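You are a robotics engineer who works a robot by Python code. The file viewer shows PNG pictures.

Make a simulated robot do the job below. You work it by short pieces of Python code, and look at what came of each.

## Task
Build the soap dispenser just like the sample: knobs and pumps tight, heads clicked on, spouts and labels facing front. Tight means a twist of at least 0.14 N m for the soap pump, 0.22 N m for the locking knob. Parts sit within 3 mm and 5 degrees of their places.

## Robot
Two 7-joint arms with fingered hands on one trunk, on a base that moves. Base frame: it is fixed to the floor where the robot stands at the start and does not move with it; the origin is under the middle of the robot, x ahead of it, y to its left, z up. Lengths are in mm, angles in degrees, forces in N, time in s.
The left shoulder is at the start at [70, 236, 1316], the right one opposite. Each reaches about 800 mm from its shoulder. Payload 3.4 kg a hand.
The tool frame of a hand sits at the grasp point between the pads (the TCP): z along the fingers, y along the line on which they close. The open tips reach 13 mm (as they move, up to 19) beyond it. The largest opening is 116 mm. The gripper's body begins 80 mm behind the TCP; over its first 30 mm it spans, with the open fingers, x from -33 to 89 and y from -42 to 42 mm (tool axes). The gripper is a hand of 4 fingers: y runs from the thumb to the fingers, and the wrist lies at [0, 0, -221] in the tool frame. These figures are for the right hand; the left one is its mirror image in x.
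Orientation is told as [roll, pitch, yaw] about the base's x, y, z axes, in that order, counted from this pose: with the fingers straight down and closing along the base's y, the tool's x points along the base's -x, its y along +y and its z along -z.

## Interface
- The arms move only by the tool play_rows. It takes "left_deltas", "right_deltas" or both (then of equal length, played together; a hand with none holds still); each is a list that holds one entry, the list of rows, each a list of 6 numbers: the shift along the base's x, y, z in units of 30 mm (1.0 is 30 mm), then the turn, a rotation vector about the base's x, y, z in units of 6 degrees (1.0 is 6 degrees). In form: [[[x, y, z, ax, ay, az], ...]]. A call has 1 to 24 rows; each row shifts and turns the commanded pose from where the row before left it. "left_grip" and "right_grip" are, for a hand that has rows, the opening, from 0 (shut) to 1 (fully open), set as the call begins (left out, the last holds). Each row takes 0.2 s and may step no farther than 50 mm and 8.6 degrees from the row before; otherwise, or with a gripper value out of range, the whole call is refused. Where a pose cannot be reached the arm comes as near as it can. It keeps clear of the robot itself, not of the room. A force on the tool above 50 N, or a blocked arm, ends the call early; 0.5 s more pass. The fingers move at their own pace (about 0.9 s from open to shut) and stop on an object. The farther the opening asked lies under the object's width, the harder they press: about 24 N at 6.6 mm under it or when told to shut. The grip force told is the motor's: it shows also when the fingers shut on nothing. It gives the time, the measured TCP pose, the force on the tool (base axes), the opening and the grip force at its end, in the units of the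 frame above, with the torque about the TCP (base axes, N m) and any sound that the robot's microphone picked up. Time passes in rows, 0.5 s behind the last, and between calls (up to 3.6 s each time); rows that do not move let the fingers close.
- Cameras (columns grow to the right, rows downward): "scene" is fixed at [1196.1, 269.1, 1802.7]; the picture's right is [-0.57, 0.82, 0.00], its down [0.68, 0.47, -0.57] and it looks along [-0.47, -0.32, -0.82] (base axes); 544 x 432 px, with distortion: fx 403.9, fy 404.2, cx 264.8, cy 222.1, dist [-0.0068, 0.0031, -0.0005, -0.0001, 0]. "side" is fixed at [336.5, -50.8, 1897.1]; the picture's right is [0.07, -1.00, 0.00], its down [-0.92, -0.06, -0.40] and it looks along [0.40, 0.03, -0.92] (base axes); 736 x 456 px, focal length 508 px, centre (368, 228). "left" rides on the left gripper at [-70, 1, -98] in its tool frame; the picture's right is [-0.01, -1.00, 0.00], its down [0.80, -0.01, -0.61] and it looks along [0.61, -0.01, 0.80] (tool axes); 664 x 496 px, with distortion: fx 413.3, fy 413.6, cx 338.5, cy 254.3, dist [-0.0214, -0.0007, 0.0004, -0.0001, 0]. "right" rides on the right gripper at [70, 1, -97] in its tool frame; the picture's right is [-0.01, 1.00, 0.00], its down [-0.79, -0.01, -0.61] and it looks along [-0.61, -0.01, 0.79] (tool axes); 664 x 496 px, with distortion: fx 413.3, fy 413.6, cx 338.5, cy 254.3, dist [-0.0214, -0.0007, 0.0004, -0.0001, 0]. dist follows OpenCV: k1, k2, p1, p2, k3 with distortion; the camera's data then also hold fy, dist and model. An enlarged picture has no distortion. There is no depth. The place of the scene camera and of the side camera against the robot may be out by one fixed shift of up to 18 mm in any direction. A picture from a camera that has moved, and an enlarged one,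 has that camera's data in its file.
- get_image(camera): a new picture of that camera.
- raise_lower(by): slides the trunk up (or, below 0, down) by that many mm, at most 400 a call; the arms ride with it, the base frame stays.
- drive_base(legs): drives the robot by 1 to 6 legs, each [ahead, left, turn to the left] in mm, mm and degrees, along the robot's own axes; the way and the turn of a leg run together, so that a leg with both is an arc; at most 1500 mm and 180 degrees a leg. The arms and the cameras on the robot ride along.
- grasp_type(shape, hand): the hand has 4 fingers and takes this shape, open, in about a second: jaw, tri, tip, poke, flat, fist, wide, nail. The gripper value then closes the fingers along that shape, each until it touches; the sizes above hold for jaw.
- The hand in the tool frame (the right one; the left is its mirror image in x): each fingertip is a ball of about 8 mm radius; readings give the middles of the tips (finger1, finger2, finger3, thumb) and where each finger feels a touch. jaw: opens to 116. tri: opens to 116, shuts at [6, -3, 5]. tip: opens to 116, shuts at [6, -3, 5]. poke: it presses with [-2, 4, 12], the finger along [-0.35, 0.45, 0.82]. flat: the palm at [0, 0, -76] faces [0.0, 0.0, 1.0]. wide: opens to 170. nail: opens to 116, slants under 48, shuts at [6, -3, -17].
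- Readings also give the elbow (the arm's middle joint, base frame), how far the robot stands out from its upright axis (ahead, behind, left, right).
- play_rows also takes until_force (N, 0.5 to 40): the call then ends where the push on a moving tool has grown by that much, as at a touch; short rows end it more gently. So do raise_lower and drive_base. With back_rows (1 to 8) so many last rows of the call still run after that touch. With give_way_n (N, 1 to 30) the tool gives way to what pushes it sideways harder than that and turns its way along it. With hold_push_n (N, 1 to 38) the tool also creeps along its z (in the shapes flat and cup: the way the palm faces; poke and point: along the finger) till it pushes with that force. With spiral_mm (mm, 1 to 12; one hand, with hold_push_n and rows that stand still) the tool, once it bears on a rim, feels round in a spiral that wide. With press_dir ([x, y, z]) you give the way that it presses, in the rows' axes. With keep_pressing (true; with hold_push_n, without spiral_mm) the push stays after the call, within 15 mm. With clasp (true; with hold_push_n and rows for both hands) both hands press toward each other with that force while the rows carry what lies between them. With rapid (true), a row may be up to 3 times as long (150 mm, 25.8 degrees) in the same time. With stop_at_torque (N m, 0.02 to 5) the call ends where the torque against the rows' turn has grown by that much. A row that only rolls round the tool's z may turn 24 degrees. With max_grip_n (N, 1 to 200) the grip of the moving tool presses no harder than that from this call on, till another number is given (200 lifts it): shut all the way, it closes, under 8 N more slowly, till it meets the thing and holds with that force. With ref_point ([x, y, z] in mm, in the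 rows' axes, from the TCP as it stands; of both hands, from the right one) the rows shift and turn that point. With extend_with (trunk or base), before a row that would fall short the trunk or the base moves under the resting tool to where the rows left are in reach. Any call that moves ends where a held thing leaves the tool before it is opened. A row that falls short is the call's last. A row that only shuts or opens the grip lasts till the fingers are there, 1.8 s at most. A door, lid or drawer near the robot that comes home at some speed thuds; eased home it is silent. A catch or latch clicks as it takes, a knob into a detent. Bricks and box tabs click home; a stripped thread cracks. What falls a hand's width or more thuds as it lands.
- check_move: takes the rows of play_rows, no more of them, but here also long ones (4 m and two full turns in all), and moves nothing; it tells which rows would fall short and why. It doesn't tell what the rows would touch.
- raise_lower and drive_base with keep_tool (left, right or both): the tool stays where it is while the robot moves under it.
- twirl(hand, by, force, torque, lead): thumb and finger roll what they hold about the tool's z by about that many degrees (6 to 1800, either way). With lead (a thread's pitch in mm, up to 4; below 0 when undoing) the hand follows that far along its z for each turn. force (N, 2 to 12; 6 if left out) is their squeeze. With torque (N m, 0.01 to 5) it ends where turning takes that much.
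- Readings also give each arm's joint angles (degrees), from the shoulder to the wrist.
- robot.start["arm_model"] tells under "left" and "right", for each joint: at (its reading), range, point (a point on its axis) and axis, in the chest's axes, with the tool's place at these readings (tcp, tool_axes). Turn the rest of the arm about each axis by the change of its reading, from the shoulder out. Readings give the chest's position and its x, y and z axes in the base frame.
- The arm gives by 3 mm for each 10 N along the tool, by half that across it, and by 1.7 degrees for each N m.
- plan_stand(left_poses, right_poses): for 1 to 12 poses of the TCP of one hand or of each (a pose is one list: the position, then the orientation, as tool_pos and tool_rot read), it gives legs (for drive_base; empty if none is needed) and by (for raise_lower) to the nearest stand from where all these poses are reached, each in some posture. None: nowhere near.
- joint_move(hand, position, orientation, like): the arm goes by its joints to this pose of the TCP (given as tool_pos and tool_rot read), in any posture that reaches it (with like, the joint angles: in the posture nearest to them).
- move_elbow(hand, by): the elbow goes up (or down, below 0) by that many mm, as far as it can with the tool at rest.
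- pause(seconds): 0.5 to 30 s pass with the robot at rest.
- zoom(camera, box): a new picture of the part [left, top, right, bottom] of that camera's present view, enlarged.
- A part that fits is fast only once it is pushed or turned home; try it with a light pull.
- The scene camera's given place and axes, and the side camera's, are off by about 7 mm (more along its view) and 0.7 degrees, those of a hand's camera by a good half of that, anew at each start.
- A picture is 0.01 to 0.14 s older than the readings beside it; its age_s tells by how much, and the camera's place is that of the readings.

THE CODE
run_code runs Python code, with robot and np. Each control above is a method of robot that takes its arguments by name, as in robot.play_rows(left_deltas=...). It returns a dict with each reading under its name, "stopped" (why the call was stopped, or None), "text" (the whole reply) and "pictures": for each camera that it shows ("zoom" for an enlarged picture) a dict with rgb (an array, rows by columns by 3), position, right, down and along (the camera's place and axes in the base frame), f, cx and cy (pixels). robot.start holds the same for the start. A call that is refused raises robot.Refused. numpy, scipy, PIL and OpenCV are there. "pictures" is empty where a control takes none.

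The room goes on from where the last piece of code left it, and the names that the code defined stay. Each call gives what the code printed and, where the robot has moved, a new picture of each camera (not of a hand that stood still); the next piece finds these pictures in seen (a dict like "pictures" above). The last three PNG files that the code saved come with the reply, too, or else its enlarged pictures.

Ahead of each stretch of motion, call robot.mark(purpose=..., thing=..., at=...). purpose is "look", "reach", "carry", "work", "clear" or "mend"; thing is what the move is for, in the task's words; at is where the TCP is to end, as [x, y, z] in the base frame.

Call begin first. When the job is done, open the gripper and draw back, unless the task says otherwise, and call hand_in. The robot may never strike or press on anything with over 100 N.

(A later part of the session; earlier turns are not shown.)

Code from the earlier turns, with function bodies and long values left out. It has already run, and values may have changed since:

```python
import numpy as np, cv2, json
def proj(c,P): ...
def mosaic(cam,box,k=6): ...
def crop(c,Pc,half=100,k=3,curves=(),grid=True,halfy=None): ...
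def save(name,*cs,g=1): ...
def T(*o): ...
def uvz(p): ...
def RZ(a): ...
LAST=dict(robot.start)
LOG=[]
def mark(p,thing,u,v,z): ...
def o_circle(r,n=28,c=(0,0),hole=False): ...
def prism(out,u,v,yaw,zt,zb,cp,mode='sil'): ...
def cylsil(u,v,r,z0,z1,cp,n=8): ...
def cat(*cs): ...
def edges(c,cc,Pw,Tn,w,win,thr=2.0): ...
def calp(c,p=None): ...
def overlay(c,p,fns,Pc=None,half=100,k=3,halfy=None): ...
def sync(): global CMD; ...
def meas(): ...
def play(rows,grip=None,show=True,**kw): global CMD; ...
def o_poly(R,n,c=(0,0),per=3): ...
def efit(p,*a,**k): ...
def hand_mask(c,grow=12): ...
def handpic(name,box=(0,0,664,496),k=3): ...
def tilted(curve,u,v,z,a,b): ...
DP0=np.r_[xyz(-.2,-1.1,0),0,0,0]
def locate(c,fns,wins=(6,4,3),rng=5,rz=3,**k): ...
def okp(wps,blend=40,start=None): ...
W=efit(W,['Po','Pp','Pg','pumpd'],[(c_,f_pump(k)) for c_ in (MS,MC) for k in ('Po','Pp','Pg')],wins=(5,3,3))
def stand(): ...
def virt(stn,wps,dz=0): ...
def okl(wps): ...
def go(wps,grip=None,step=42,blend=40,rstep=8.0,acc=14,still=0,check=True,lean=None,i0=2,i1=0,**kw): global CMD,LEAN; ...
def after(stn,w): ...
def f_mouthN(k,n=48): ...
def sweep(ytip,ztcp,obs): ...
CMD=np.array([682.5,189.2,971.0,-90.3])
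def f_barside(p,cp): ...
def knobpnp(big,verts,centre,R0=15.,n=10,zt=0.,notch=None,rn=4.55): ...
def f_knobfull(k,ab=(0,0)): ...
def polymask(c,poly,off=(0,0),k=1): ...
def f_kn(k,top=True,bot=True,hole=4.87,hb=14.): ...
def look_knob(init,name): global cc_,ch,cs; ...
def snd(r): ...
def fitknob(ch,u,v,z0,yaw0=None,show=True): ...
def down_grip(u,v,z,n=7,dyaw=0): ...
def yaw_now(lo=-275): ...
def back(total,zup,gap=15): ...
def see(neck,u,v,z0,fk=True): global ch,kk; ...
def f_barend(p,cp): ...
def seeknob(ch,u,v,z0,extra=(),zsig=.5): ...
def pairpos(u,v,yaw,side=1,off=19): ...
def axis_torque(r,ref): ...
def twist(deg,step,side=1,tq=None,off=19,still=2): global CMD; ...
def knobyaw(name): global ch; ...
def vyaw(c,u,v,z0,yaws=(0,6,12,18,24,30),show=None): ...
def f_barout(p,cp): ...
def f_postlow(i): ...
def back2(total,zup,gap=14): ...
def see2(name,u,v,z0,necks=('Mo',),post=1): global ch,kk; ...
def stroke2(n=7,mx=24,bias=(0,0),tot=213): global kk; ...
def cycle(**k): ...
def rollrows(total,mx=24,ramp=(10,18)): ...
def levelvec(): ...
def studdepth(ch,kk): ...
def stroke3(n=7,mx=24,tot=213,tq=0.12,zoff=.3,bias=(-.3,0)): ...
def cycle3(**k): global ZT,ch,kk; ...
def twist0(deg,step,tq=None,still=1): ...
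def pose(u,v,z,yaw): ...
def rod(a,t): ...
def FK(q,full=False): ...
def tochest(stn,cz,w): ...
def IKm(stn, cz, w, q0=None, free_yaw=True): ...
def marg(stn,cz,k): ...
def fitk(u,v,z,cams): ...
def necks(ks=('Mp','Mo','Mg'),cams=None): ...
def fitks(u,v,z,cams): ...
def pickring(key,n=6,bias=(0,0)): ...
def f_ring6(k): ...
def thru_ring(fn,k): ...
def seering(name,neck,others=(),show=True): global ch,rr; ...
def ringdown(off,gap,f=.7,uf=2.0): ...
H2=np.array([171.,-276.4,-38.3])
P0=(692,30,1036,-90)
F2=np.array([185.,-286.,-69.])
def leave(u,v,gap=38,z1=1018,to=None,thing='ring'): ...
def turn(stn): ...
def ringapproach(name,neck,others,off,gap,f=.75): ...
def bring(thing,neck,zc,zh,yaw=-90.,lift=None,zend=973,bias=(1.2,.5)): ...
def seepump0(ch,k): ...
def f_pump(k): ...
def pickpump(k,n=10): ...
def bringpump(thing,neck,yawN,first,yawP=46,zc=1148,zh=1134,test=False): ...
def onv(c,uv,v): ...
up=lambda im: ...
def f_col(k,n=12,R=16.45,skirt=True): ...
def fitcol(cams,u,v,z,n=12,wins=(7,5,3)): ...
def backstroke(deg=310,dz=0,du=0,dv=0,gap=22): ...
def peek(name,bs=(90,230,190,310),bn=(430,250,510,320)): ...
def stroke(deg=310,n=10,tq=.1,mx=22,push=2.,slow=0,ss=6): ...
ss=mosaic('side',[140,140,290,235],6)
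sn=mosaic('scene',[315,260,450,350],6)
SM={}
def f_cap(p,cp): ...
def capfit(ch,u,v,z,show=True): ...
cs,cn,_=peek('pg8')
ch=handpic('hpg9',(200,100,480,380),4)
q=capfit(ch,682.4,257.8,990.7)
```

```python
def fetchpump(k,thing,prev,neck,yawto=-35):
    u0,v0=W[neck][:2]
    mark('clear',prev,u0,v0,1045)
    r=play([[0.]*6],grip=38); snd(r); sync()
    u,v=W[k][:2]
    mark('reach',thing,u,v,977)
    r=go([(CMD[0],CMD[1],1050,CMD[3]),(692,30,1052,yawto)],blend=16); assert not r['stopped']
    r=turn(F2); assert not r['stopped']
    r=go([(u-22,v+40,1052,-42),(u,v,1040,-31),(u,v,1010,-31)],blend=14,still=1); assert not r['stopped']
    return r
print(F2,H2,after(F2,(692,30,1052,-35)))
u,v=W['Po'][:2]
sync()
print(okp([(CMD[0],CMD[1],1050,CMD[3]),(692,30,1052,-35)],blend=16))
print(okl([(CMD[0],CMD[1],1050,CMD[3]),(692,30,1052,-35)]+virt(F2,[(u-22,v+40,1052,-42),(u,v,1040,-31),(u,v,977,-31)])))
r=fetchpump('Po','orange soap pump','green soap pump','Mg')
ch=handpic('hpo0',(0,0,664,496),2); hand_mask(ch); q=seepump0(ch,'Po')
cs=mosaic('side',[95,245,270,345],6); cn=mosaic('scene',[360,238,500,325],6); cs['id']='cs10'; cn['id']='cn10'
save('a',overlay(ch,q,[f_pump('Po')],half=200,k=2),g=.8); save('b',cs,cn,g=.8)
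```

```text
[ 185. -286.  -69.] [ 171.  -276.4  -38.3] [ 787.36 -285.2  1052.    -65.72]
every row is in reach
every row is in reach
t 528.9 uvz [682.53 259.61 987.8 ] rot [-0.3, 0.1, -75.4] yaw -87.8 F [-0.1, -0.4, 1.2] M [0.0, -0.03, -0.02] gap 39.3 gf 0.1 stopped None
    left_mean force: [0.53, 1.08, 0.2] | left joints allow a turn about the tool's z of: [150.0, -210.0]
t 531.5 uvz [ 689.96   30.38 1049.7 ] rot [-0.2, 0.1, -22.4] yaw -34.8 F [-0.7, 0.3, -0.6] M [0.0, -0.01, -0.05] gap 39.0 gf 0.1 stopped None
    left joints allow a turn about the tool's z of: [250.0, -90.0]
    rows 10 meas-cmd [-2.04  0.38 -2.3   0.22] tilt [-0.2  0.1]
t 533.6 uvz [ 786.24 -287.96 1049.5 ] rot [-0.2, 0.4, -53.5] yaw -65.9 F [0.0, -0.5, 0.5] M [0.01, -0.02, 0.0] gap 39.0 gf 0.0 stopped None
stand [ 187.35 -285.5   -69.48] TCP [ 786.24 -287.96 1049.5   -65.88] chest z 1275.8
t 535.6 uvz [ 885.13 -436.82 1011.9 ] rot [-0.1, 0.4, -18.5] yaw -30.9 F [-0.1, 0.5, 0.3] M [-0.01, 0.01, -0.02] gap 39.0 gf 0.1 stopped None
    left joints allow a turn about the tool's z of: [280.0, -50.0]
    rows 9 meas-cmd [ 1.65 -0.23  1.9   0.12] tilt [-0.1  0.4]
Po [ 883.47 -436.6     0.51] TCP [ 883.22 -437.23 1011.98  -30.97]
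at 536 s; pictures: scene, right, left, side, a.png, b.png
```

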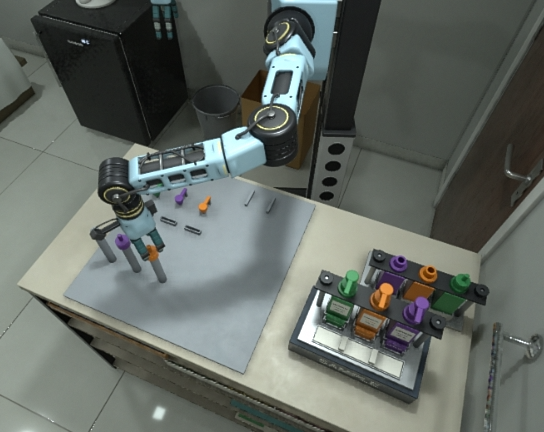

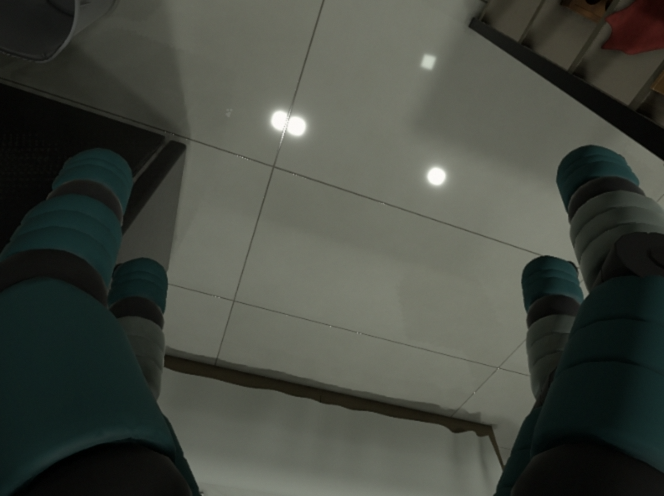

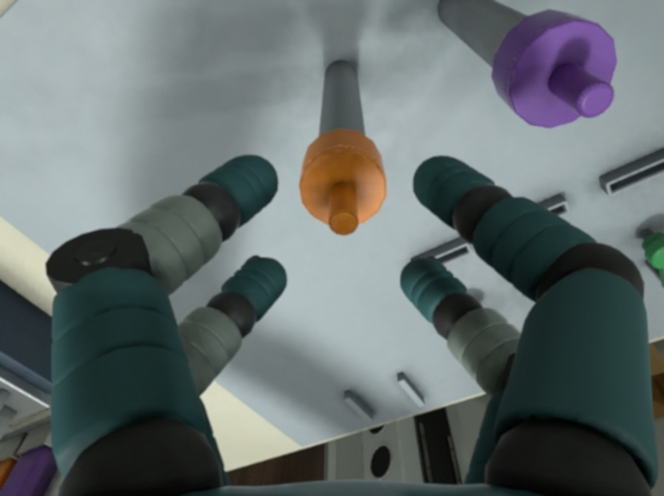

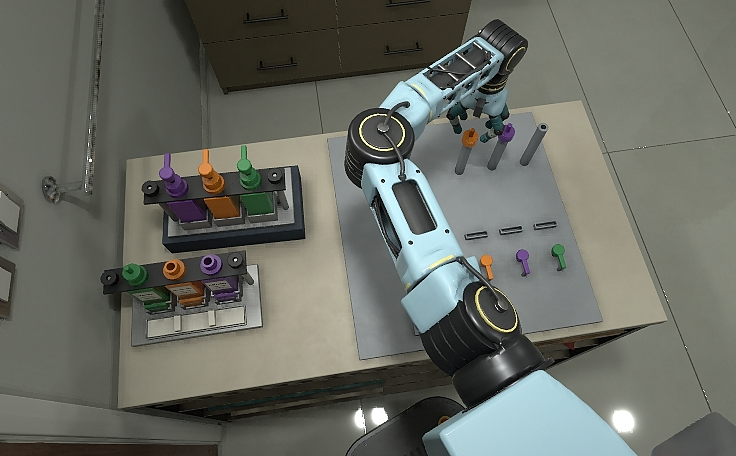

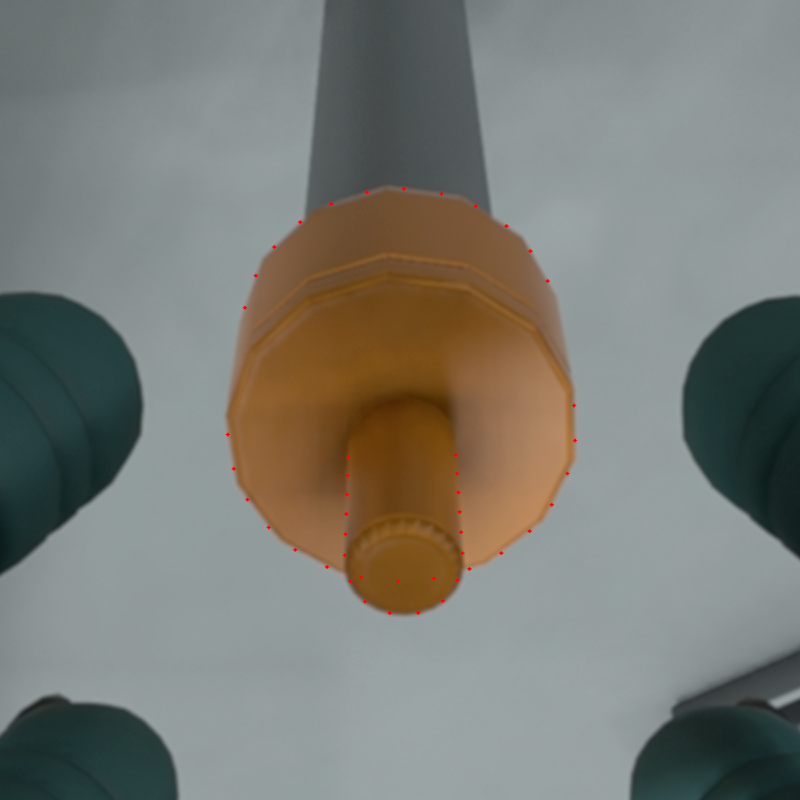

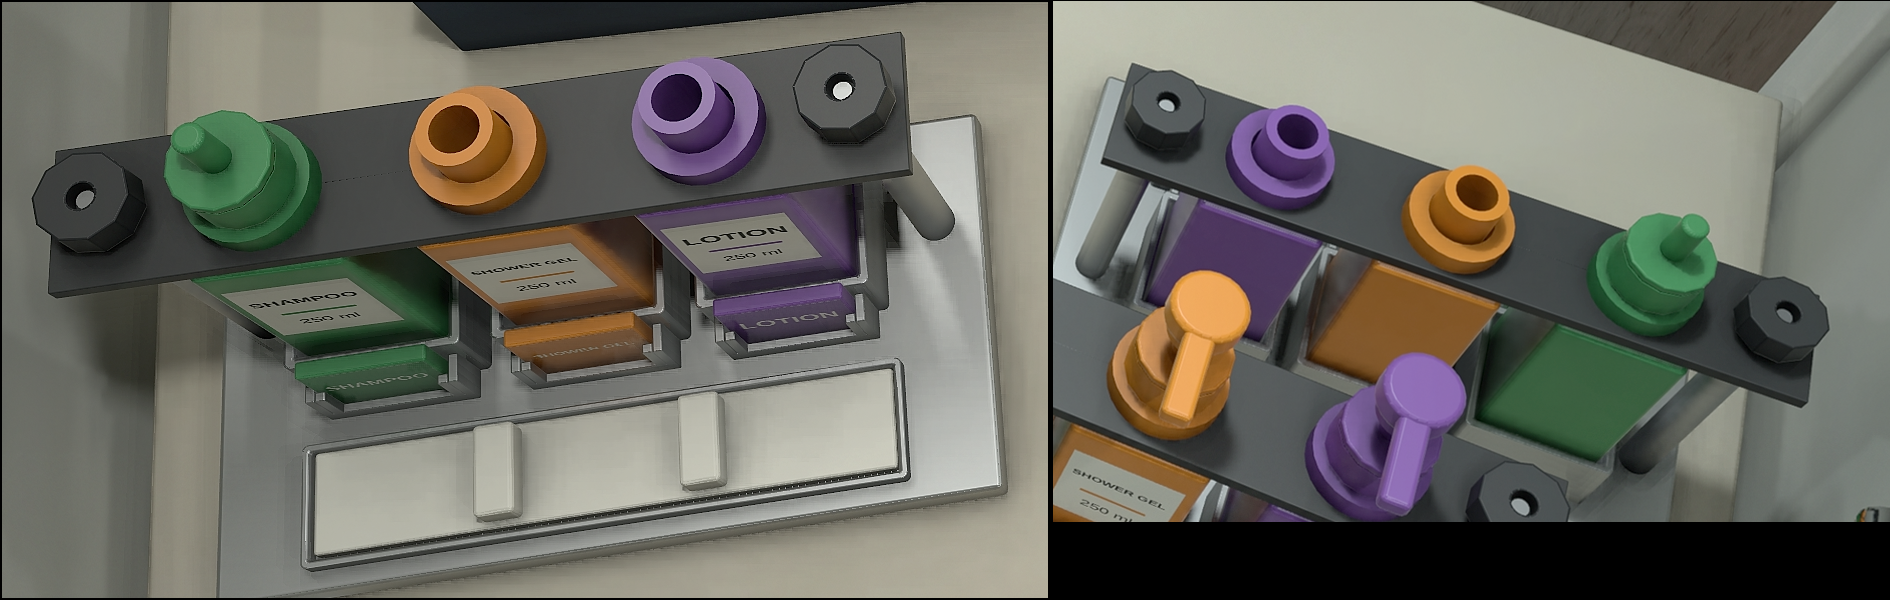

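```python
q=fitcol([cs,cn],681.8,258.1,990.5,14); W['Cg']=q['C'].copy()
def f_rs(p,cp):
    u,v,z=p['R']; ro,ri,hh=p['ringd']; return cat(prism(o_circle(ro,60),u,v,0,z,z-hh,cp,'near'),prism(o_circle(ro,60),u,v,0,z,z-hh,cp,'bot'))
p=dict(W); p['R']=np.array([682,258.2,969.8]); q2=efit(p,['R'],[(c,f_rs) for c in (cs,cn)],wins=(9,6,4,3),thr=1,verbose=True); print(q2['R'])
print(W['Bg'],W['Bo'],W['Bp'],W['botd'],W['bar'],W['st'])
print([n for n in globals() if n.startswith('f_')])
necks(('Mp','Mo'),cams=[cs,cn])
mark('reach','orange soap pump',*W['Po'][:2],977)
r=pickpump('Po')
ch=handpic('hpo1',(0,0,664,496),2); save('a',ch)
```

```text
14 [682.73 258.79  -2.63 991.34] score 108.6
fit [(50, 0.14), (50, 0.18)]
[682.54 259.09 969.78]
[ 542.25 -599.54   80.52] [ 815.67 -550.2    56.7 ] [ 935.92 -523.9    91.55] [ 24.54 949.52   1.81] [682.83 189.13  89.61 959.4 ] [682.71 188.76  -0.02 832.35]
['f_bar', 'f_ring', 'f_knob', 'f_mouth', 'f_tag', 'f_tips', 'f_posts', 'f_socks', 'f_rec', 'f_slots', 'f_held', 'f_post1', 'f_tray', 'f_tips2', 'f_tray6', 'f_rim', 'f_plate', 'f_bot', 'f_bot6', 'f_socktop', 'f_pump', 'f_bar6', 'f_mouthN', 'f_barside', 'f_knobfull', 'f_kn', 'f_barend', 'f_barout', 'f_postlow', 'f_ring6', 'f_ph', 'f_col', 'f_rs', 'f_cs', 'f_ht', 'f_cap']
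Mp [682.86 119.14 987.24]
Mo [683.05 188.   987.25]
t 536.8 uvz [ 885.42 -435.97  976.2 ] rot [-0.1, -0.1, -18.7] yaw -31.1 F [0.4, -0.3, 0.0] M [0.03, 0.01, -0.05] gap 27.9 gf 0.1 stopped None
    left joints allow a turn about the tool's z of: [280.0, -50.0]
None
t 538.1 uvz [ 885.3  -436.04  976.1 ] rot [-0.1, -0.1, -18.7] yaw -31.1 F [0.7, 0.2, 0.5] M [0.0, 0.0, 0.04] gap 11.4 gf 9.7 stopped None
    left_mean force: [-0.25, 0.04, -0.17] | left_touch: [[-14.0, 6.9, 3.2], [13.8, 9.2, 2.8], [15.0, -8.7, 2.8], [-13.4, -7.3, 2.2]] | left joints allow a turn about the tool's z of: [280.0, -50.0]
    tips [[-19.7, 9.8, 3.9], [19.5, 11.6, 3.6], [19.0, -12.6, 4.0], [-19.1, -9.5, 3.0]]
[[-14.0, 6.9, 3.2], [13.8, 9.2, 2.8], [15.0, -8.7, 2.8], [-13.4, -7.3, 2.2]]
at 538 s; pictures: scene, left, side, a.png
```

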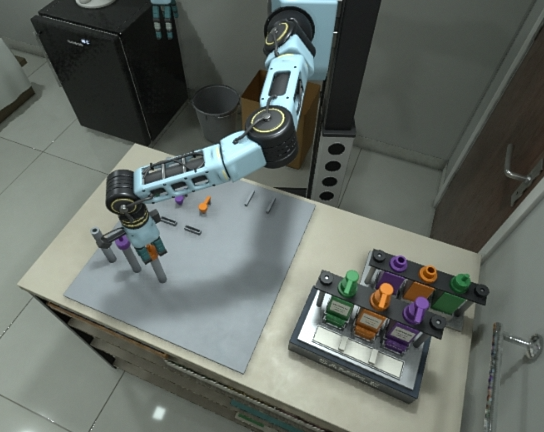

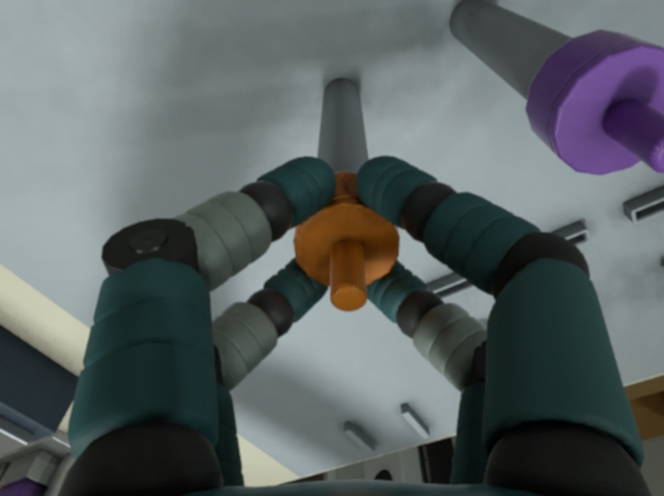

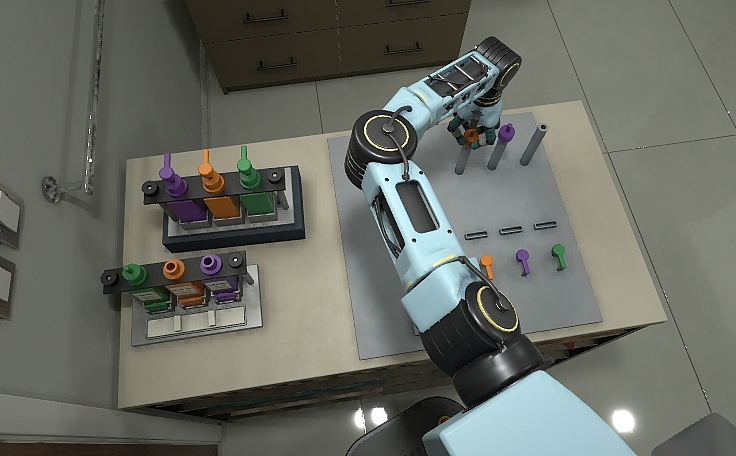

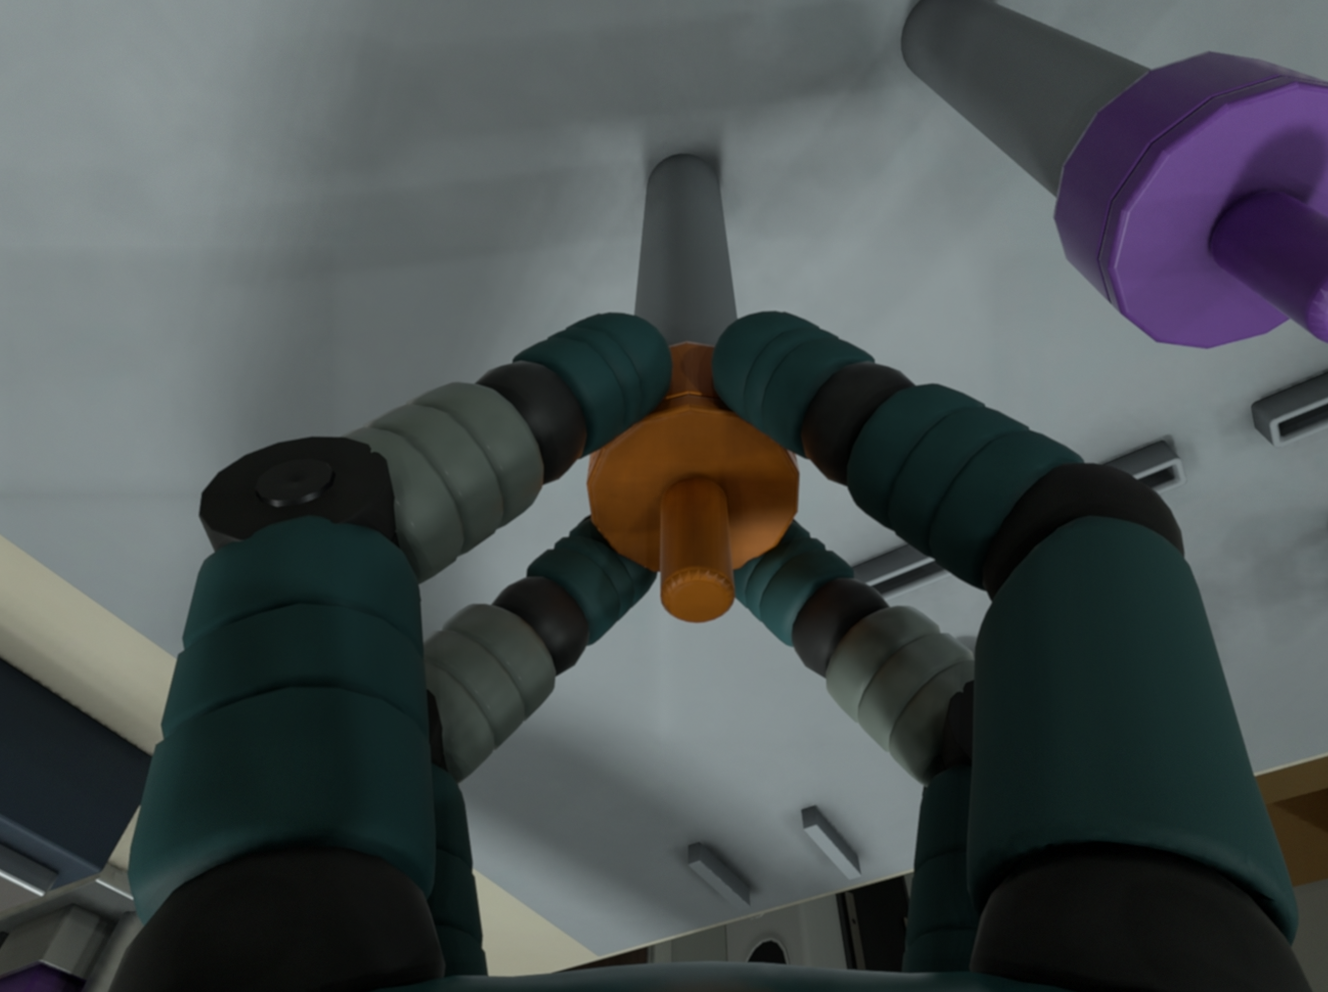

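```python
for k in 'gop':
    R_=SM[k]['R']; q=fitcol([ss,sn],R_[0],R_[1],R_[2]+20.5,14); print('  sample collar over ring',q['C'][3]-R_[2])
ou,ov=CMD[:2]; print(CMD)
first=[(ou,ov,1136,-31),(835,-380,1148,-12)]
bringpump('orange soap pump','Mo',55,first,test=True)
nu,nv=W['Mo'][:2]
mark('carry','orange soap pump',nu,nv,1003)
def bringpump2(thing,neck,yawN,u0,v0,mid,yawP=46,zc=1148,zh=1134,off=(0,-.3)):
    nu,nv=W[neck][:2]+np.array(off)
    s0=stand(); p=RZ(s0[2]-H2[2])@[P0[0]-H2[0],P0[1]-H2[1],0]; Pa=(p[0]+s0[0],p[1]+s0[1],zc,yawP+s0[2]-H2[2])
    r=go([(u0,v0,1140,-31),mid,Pa],blend=[12,40,40,40],acc=8,step=32); assert not r['stopped']; print(r['left_fingertips'],r['left_joint angles'])
    r=turn(H2); assert not r['stopped']
    r=go([(nu+1,nv-1,zc,yawN),(nu,nv,zh,yawN)],blend=10,acc=9,step=36,still=2); print(r['left_joint angles']); return r
```

```text
14 [ 821.31   21.94   23.97 1051.24] score 69.0
  sample collar over ring 21.23854704180212
14 [ 823.87   91.88   24.53 1051.3 ] score 64.2
  sample collar over ring 21.310411793374442
14 [ 826.49  161.72   -1.66 1051.22] score 56.5
  sample collar over ring 21.147749938851575
[ 883.36 -436.88  977.3   -30.97]
every row is in reach
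every row is in reach
at 538 s; pictures: scene, side
```

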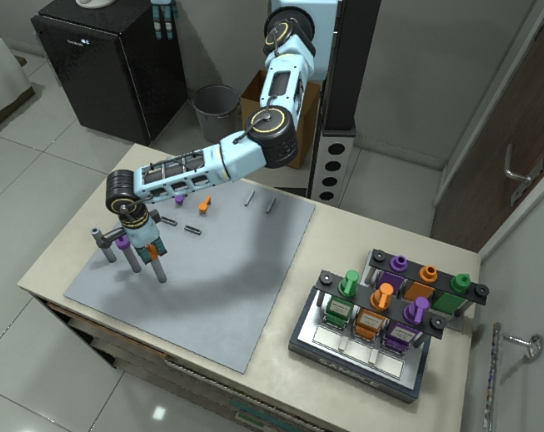

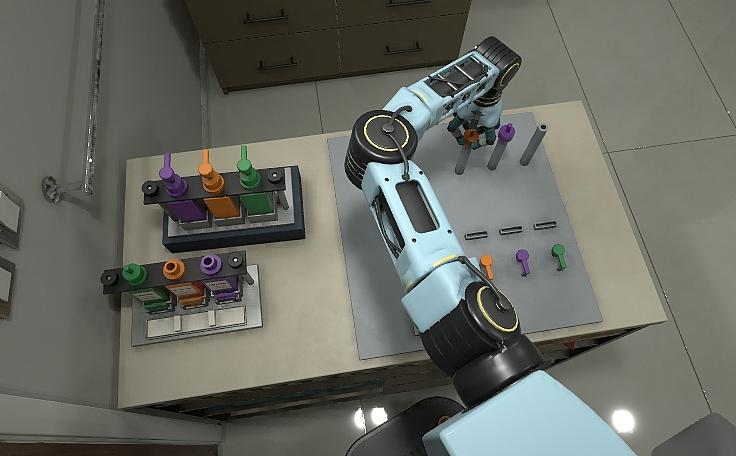

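```python
r=bringpump2('orange soap pump','Mo',55,ou,ov,(835,-370,1148,-10))
print(CMD,meas())
cs=mosaic('side',[100,215,230,310],6); cn=mosaic('scene',[400,205,510,310],6); cs['id']='cs11'; cn['id']='cn11'
ch=handpic('hpo2',(140,0,560,330),3); hand_mask(ch)
q=locate(ch,[f_mouthN('Mo'),f_mouthN('Mp'),f_barout])
save('a',cs,cn); save('b',ch)
```

```text
t 541.3 uvz [ 792.74 -292.87 1146.6 ] rot [0.2, -0.3, 26.9] yaw 14.5 F [0.0, -1.0, -0.3] M [0.02, -0.03, -0.01] gap 10.7 gf 9.6 stopped None
    left_touch: [[-14.1, 6.2, 3.1], [15.5, 7.6, 2.9], [14.7, -9.3, 3.0], [-13.8, -5.9, 0.7]] | left joints allow a turn about the tool's z of: [330.0, -10.0]
    rows 14 meas-cmd [ 1.12  0.21 -1.4  -0.3 ] tilt [ 0.2 -0.3]
[[-19.8, 7.2, 2.8], [19.5, 11.6, 3.6], [19.0, -12.6, 4.0], [-19.3, -7.4, 1.5]] [70.6, 128.3, -64.7, 111.5, 104.4, -94.6, 160.2]
t 543.4 uvz [ 688.87   36.15 1147.4 ] rot [0.2, -0.2, 58.7] yaw 46.3 F [-0.1, 0.3, 0.2] M [0.01, 0.0, -0.02] gap 10.7 gf 10.5 stopped None
    left_touch: [[-13.7, 5.5, 2.4], [14.8, 7.5, 2.7], [15.7, -8.3, 3.7], [-13.6, -5.3, 1.4]]
stand [ 169.94 -277.59  -37.38] TCP [ 688.87   36.15 1147.4    46.32] chest z 1276.2
t 545.4 uvz [ 682.55  188.34 1132.9 ] rot [0.3, -0.2, 67.3] yaw 54.9 F [-0.1, 0.0, 0.5] M [0.0, 0.0, -0.01] gap 10.7 gf 9.9 stopped None
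    left_mean force: [0.14, 0.23, -0.5] | left_touch: [[-14.1, 5.3, 2.3], [14.6, 8.3, 3.0], [15.1, -9.1, 3.5], [-15.3, -5.6, 1.6]] | left joints allow a turn about the tool's z of: [310.0, -30.0]
    rows 10 meas-cmd [-0.5   0.64 -1.1  -0.08] tilt [ 0.3 -0.2]
[70.9, 132.5, -73.8, 88.4, 102.3, -92.1, 140.5]
[ 683.05  187.7  1134.     55.  ] [ 682.55  188.34 1132.9    54.92]
fit [(66, 0.48), (0, None), (47, 0.92)]
dp [-2.94 -2.74 -0.23] [ 0.03 -0.42 -0.21] sd [0.33 0.41 0.7  0.15 0.11 0.08]
true TCP [ 680.28  186.94 1133.3    54.63]
at 545 s; pictures: scene, right, left, side, a.png, b.png
```

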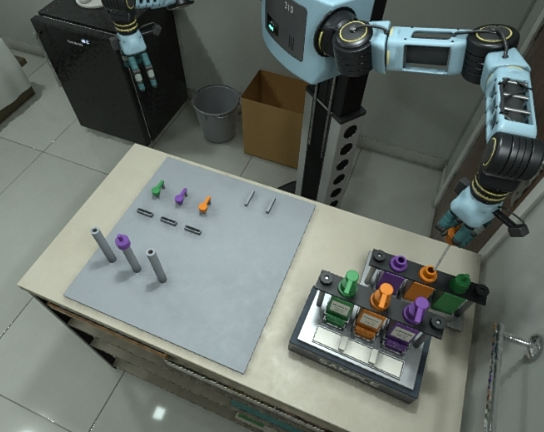

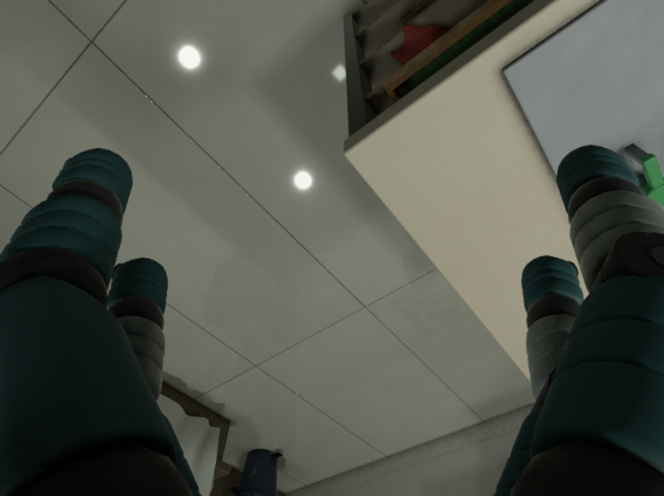

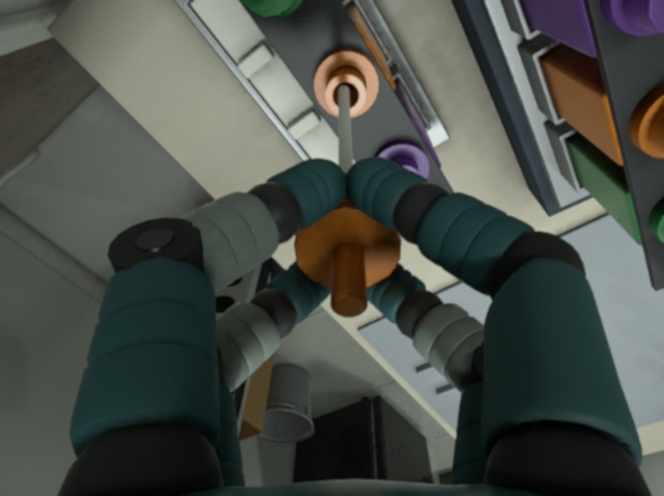

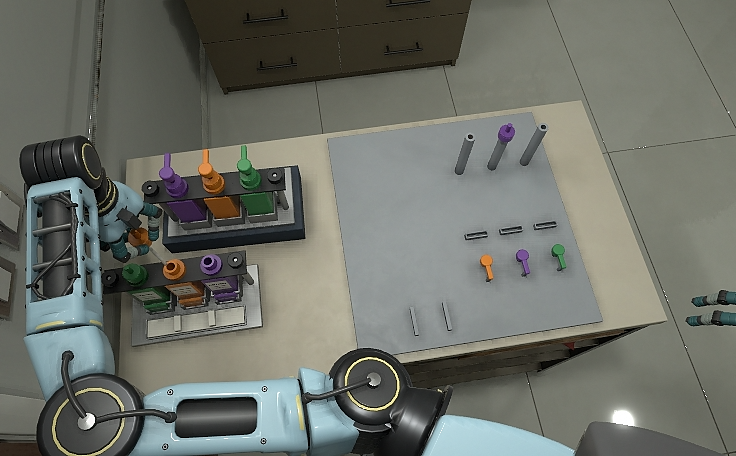

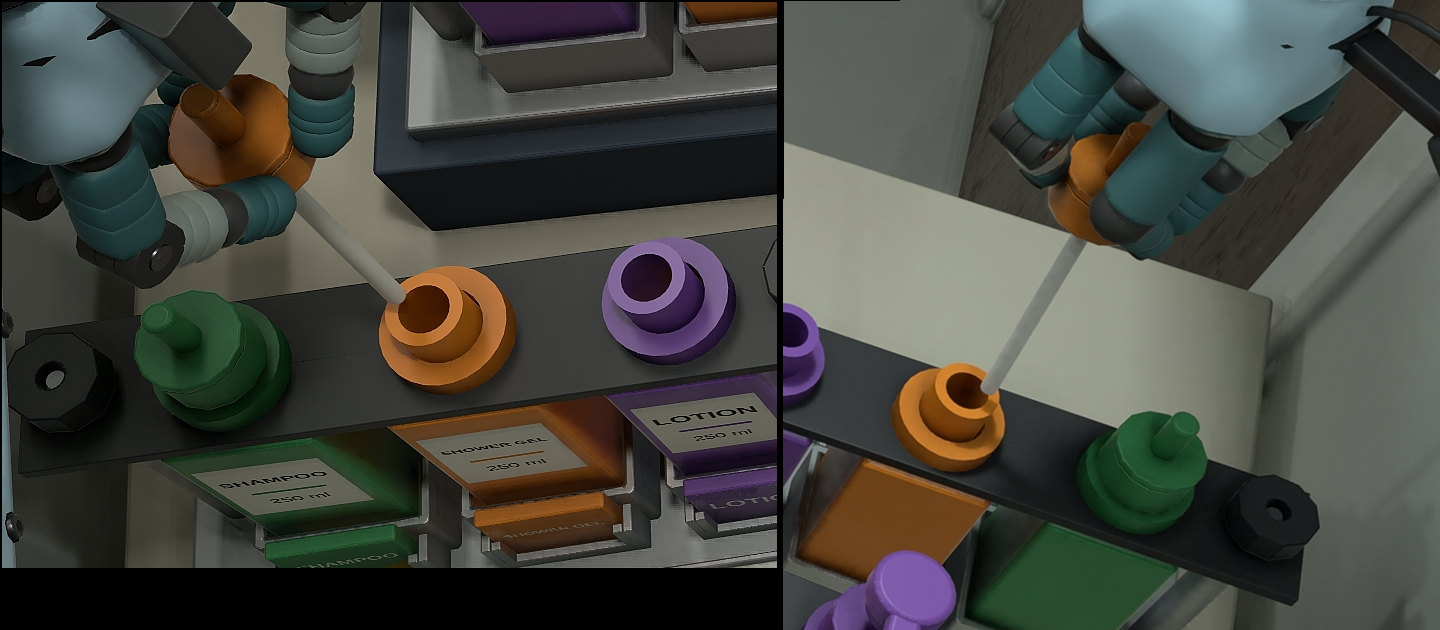

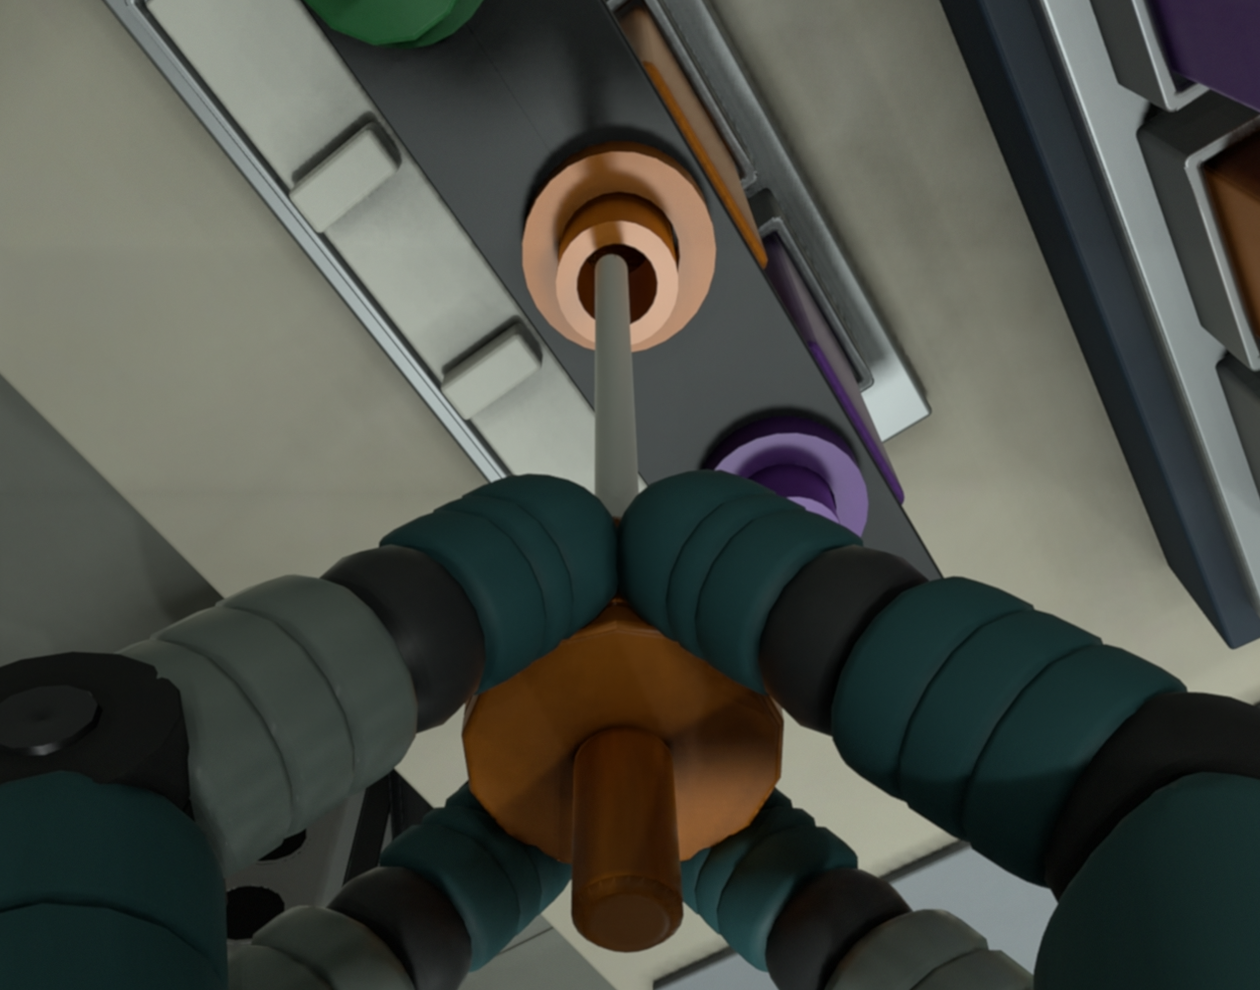

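```python
p,e=T((cs,(396,294)),(cn,(990-780,386))); tip=uvz(p); print('tip',tip,e)
p,e=T((cs,(423,309)),(cn,(965-780,389))); print('neck',uvz(p),e,W['Mo'])
q=fitcol([cs,cn],680.5,187,1137.5,14,wins=(9,7,5,3)); C=q['C']
print('lean deg',np.degrees((tip[:2]-C[:2])/(C[3]-tip[2])))
save('a',overlay(cs,q,[f_col('C',14)],half=110,k=3),overlay(cn,q,[f_col('C',14)],half=110,k=3),crop(cs,(410,300),60,5),crop(cn,(200,386),60,5),g=.7)
```

```text
tip [684.98 193.04 997.77] [0.5, 0.5]
neck [682.85 187.62 987.59] [0.3, 0.3] [683.05 188.   987.25]
14 [ 681.98  186.59    6.52 1137.15] score 59.1
lean deg [1.23 2.65]
at 545 s; pictures: none, as the robot has not moved
```

```python
CMD=np.array([682.,186.6,1133.3,54.9])
r=go([(680.8,182.8,1131,55),(681,183.3,1105,57),(682,187.4,1009,73)],blend=[3,20],acc=5,step=26,still=2)
print(r['left_joint angles'],r['left_fingertips'])
cs,cn,ch=peek('po3',(120,225,220,305),(400,235,480,305))
q=locate(ch,[f_mouthN('Mp'),f_barout]); 
q=fitcol([cs,cn],CMD[0],CMD[1],CMD[2]+4,14)
save('a',overlay(cs,q,[f_col('C',14)],half=110,k=3),overlay(cn,q,[f_col('C',14)],half=110,k=3),g=.7); save('b',ch)
```

```text
t 547.9 uvz [ 682.15  188.84 1009.5 ] rot [0.1, -0.2, 85.4] yaw 73.0 F [0.0, -0.2, 0.1] M [-0.04, 0.01, 0.01] gap 10.4 gf 10.0 stopped None
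    left_mean force: [0.1, -0.26, -0.47] | left_touch: [[-13.5, 5.6, 1.5], [15.2, 8.0, 2.8], [15.6, -9.0, 3.1], [-15.5, -4.9, 1.6]] | left joints allow a turn about the tool's z of: [330.0, -10.0]
    rows 12 meas-cmd [0.15 1.44 0.5  0.02] tilt [ 0.1 -0.2]
[76.3, 129.3, -95.8, 89.4, 99.0, -73.7, 159.1] [[-19.2, 7.6, 3.4], [19.5, 11.6, 3.6], [19.0, -12.6, 4.0], [-19.3, -7.4, 1.5]]
fit [(31, 0.1), (40, 0.15)]
dp [-1.21 -4.55 -2.5 ] [-0.1  -0.07 -0.13] sd [0.11 0.51 0.35 0.14 0.12 0.06]
true TCP [ 680.54  184.34 1006.02   72.78]
14 [ 679.94  185.38   24.78 1009.66] score 47.9
at 548 s; pictures: scene, left, side, a.png, b.png
```

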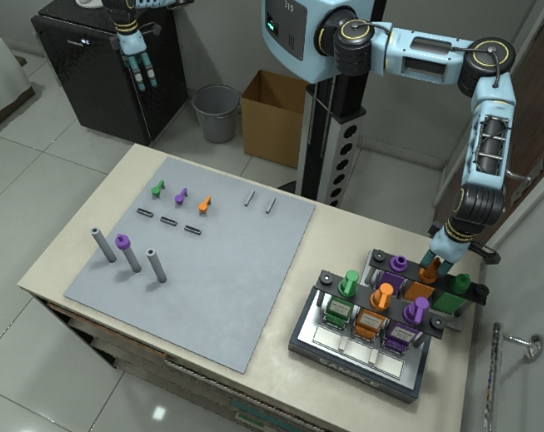

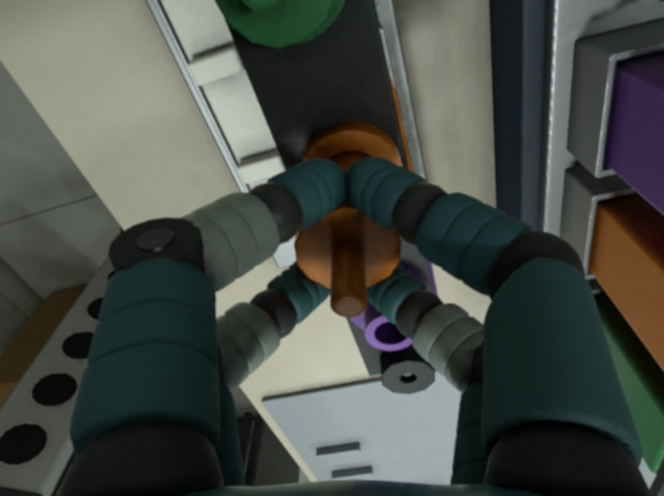

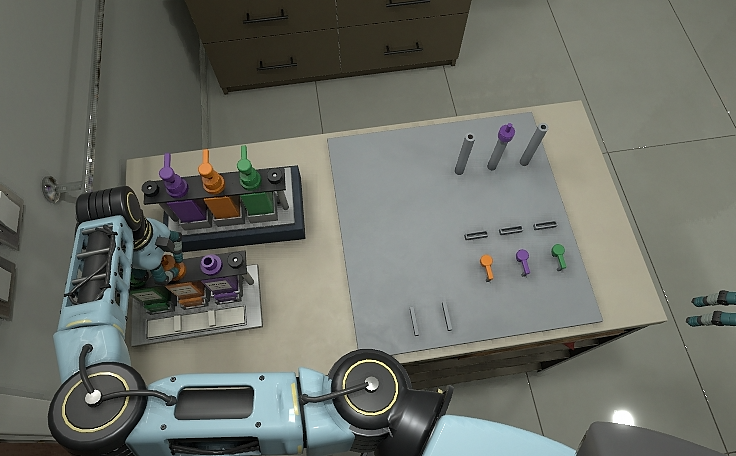

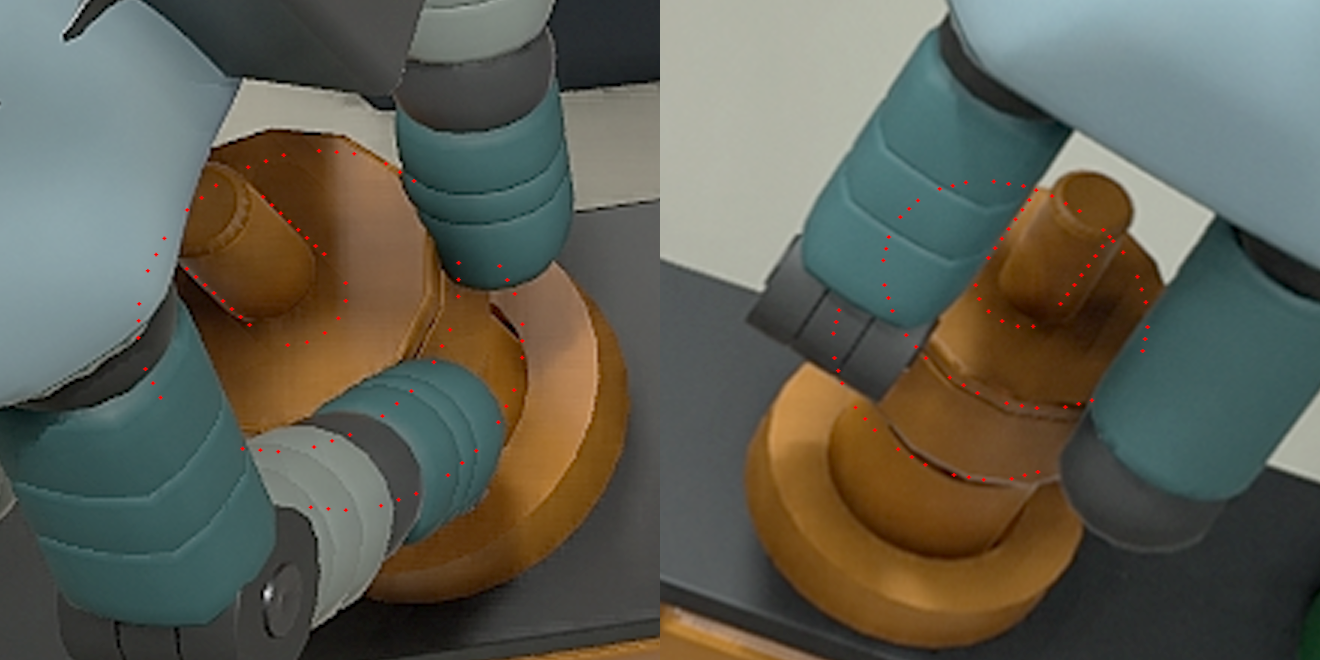

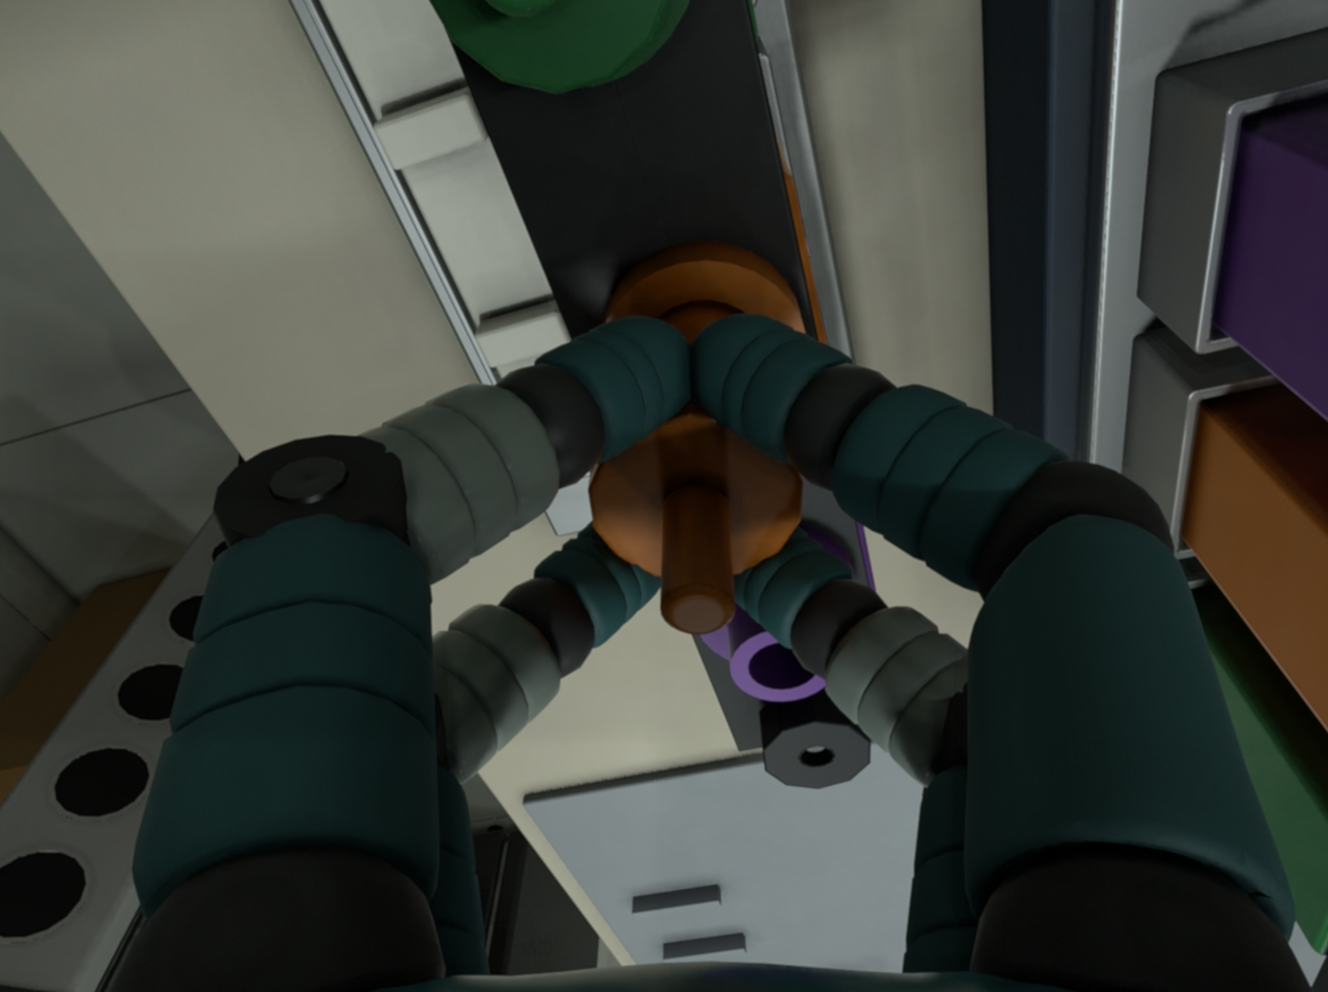

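```python
def f_colT(p,cp):
    u,v,yaw,z,a,b=p['C']
    L=[prism(o_poly(16.45,14,per=3),u,v,yaw,z-.4,z-19.5,cp,'top'),cylsil(u,v,4.95,z+3,z+20,cp,8),prism(o_circle(4.95,16),u,v,0,z,z-1,cp,'near'),prism(o_poly(16.45,14,per=3),u,v,yaw,z-.4,z-20,cp,'bot'),prism(o_circle(4.8,16),u,v,0,z+21.5,z,cp,'far')]
    return tilted(cat(*L),u,v,z,a,b)
def fitcolT(cams,u,v,z,a=0,b=0,wins=(9,7,5,3)):
    best=None
    for y0 in np.arange(0,360/14,360/14/4):
        p=dict(W); p['C']=np.array([u,v,y0,z,a,b])
        q=efit(p,['C'],[(c,f_colT) for c in cams],wins=wins,thr=1,verbose=False,prior=lambda p:[(p['C'][[0,1,3]]-[u,v,z])/1.5,(p['C'][4:]-[a,b])/1.]); sc=0
        for c in cams:
            cc=calp(c,q); P3=f_colT(q,cc['position']); t,nn,ok=edges(c,cc,*P3,3,1); e=np.abs(np.einsum('ij,ij->i',proj(cc,P3[0])-t,nn)); sc+=np.sum((ok>0)*np.exp(-e*e))
        if best is None or sc>best[0]: best=(sc,q)
    print(best[1]['C'],'score',round(best[0],1)); return best[1]
q=fitcolT([cs,cn],681.5,187,1013.7)
save('a',overlay(cs,q,[f_colT],half=110,k=3.5),overlay(cn,q,[f_colT],half=110,k=3.5),g=.7)
```

```text
[ 681.25  187.06    3.33 1013.      1.46   -0.09] score 78.7
at 548 s; pictures: a.png
```

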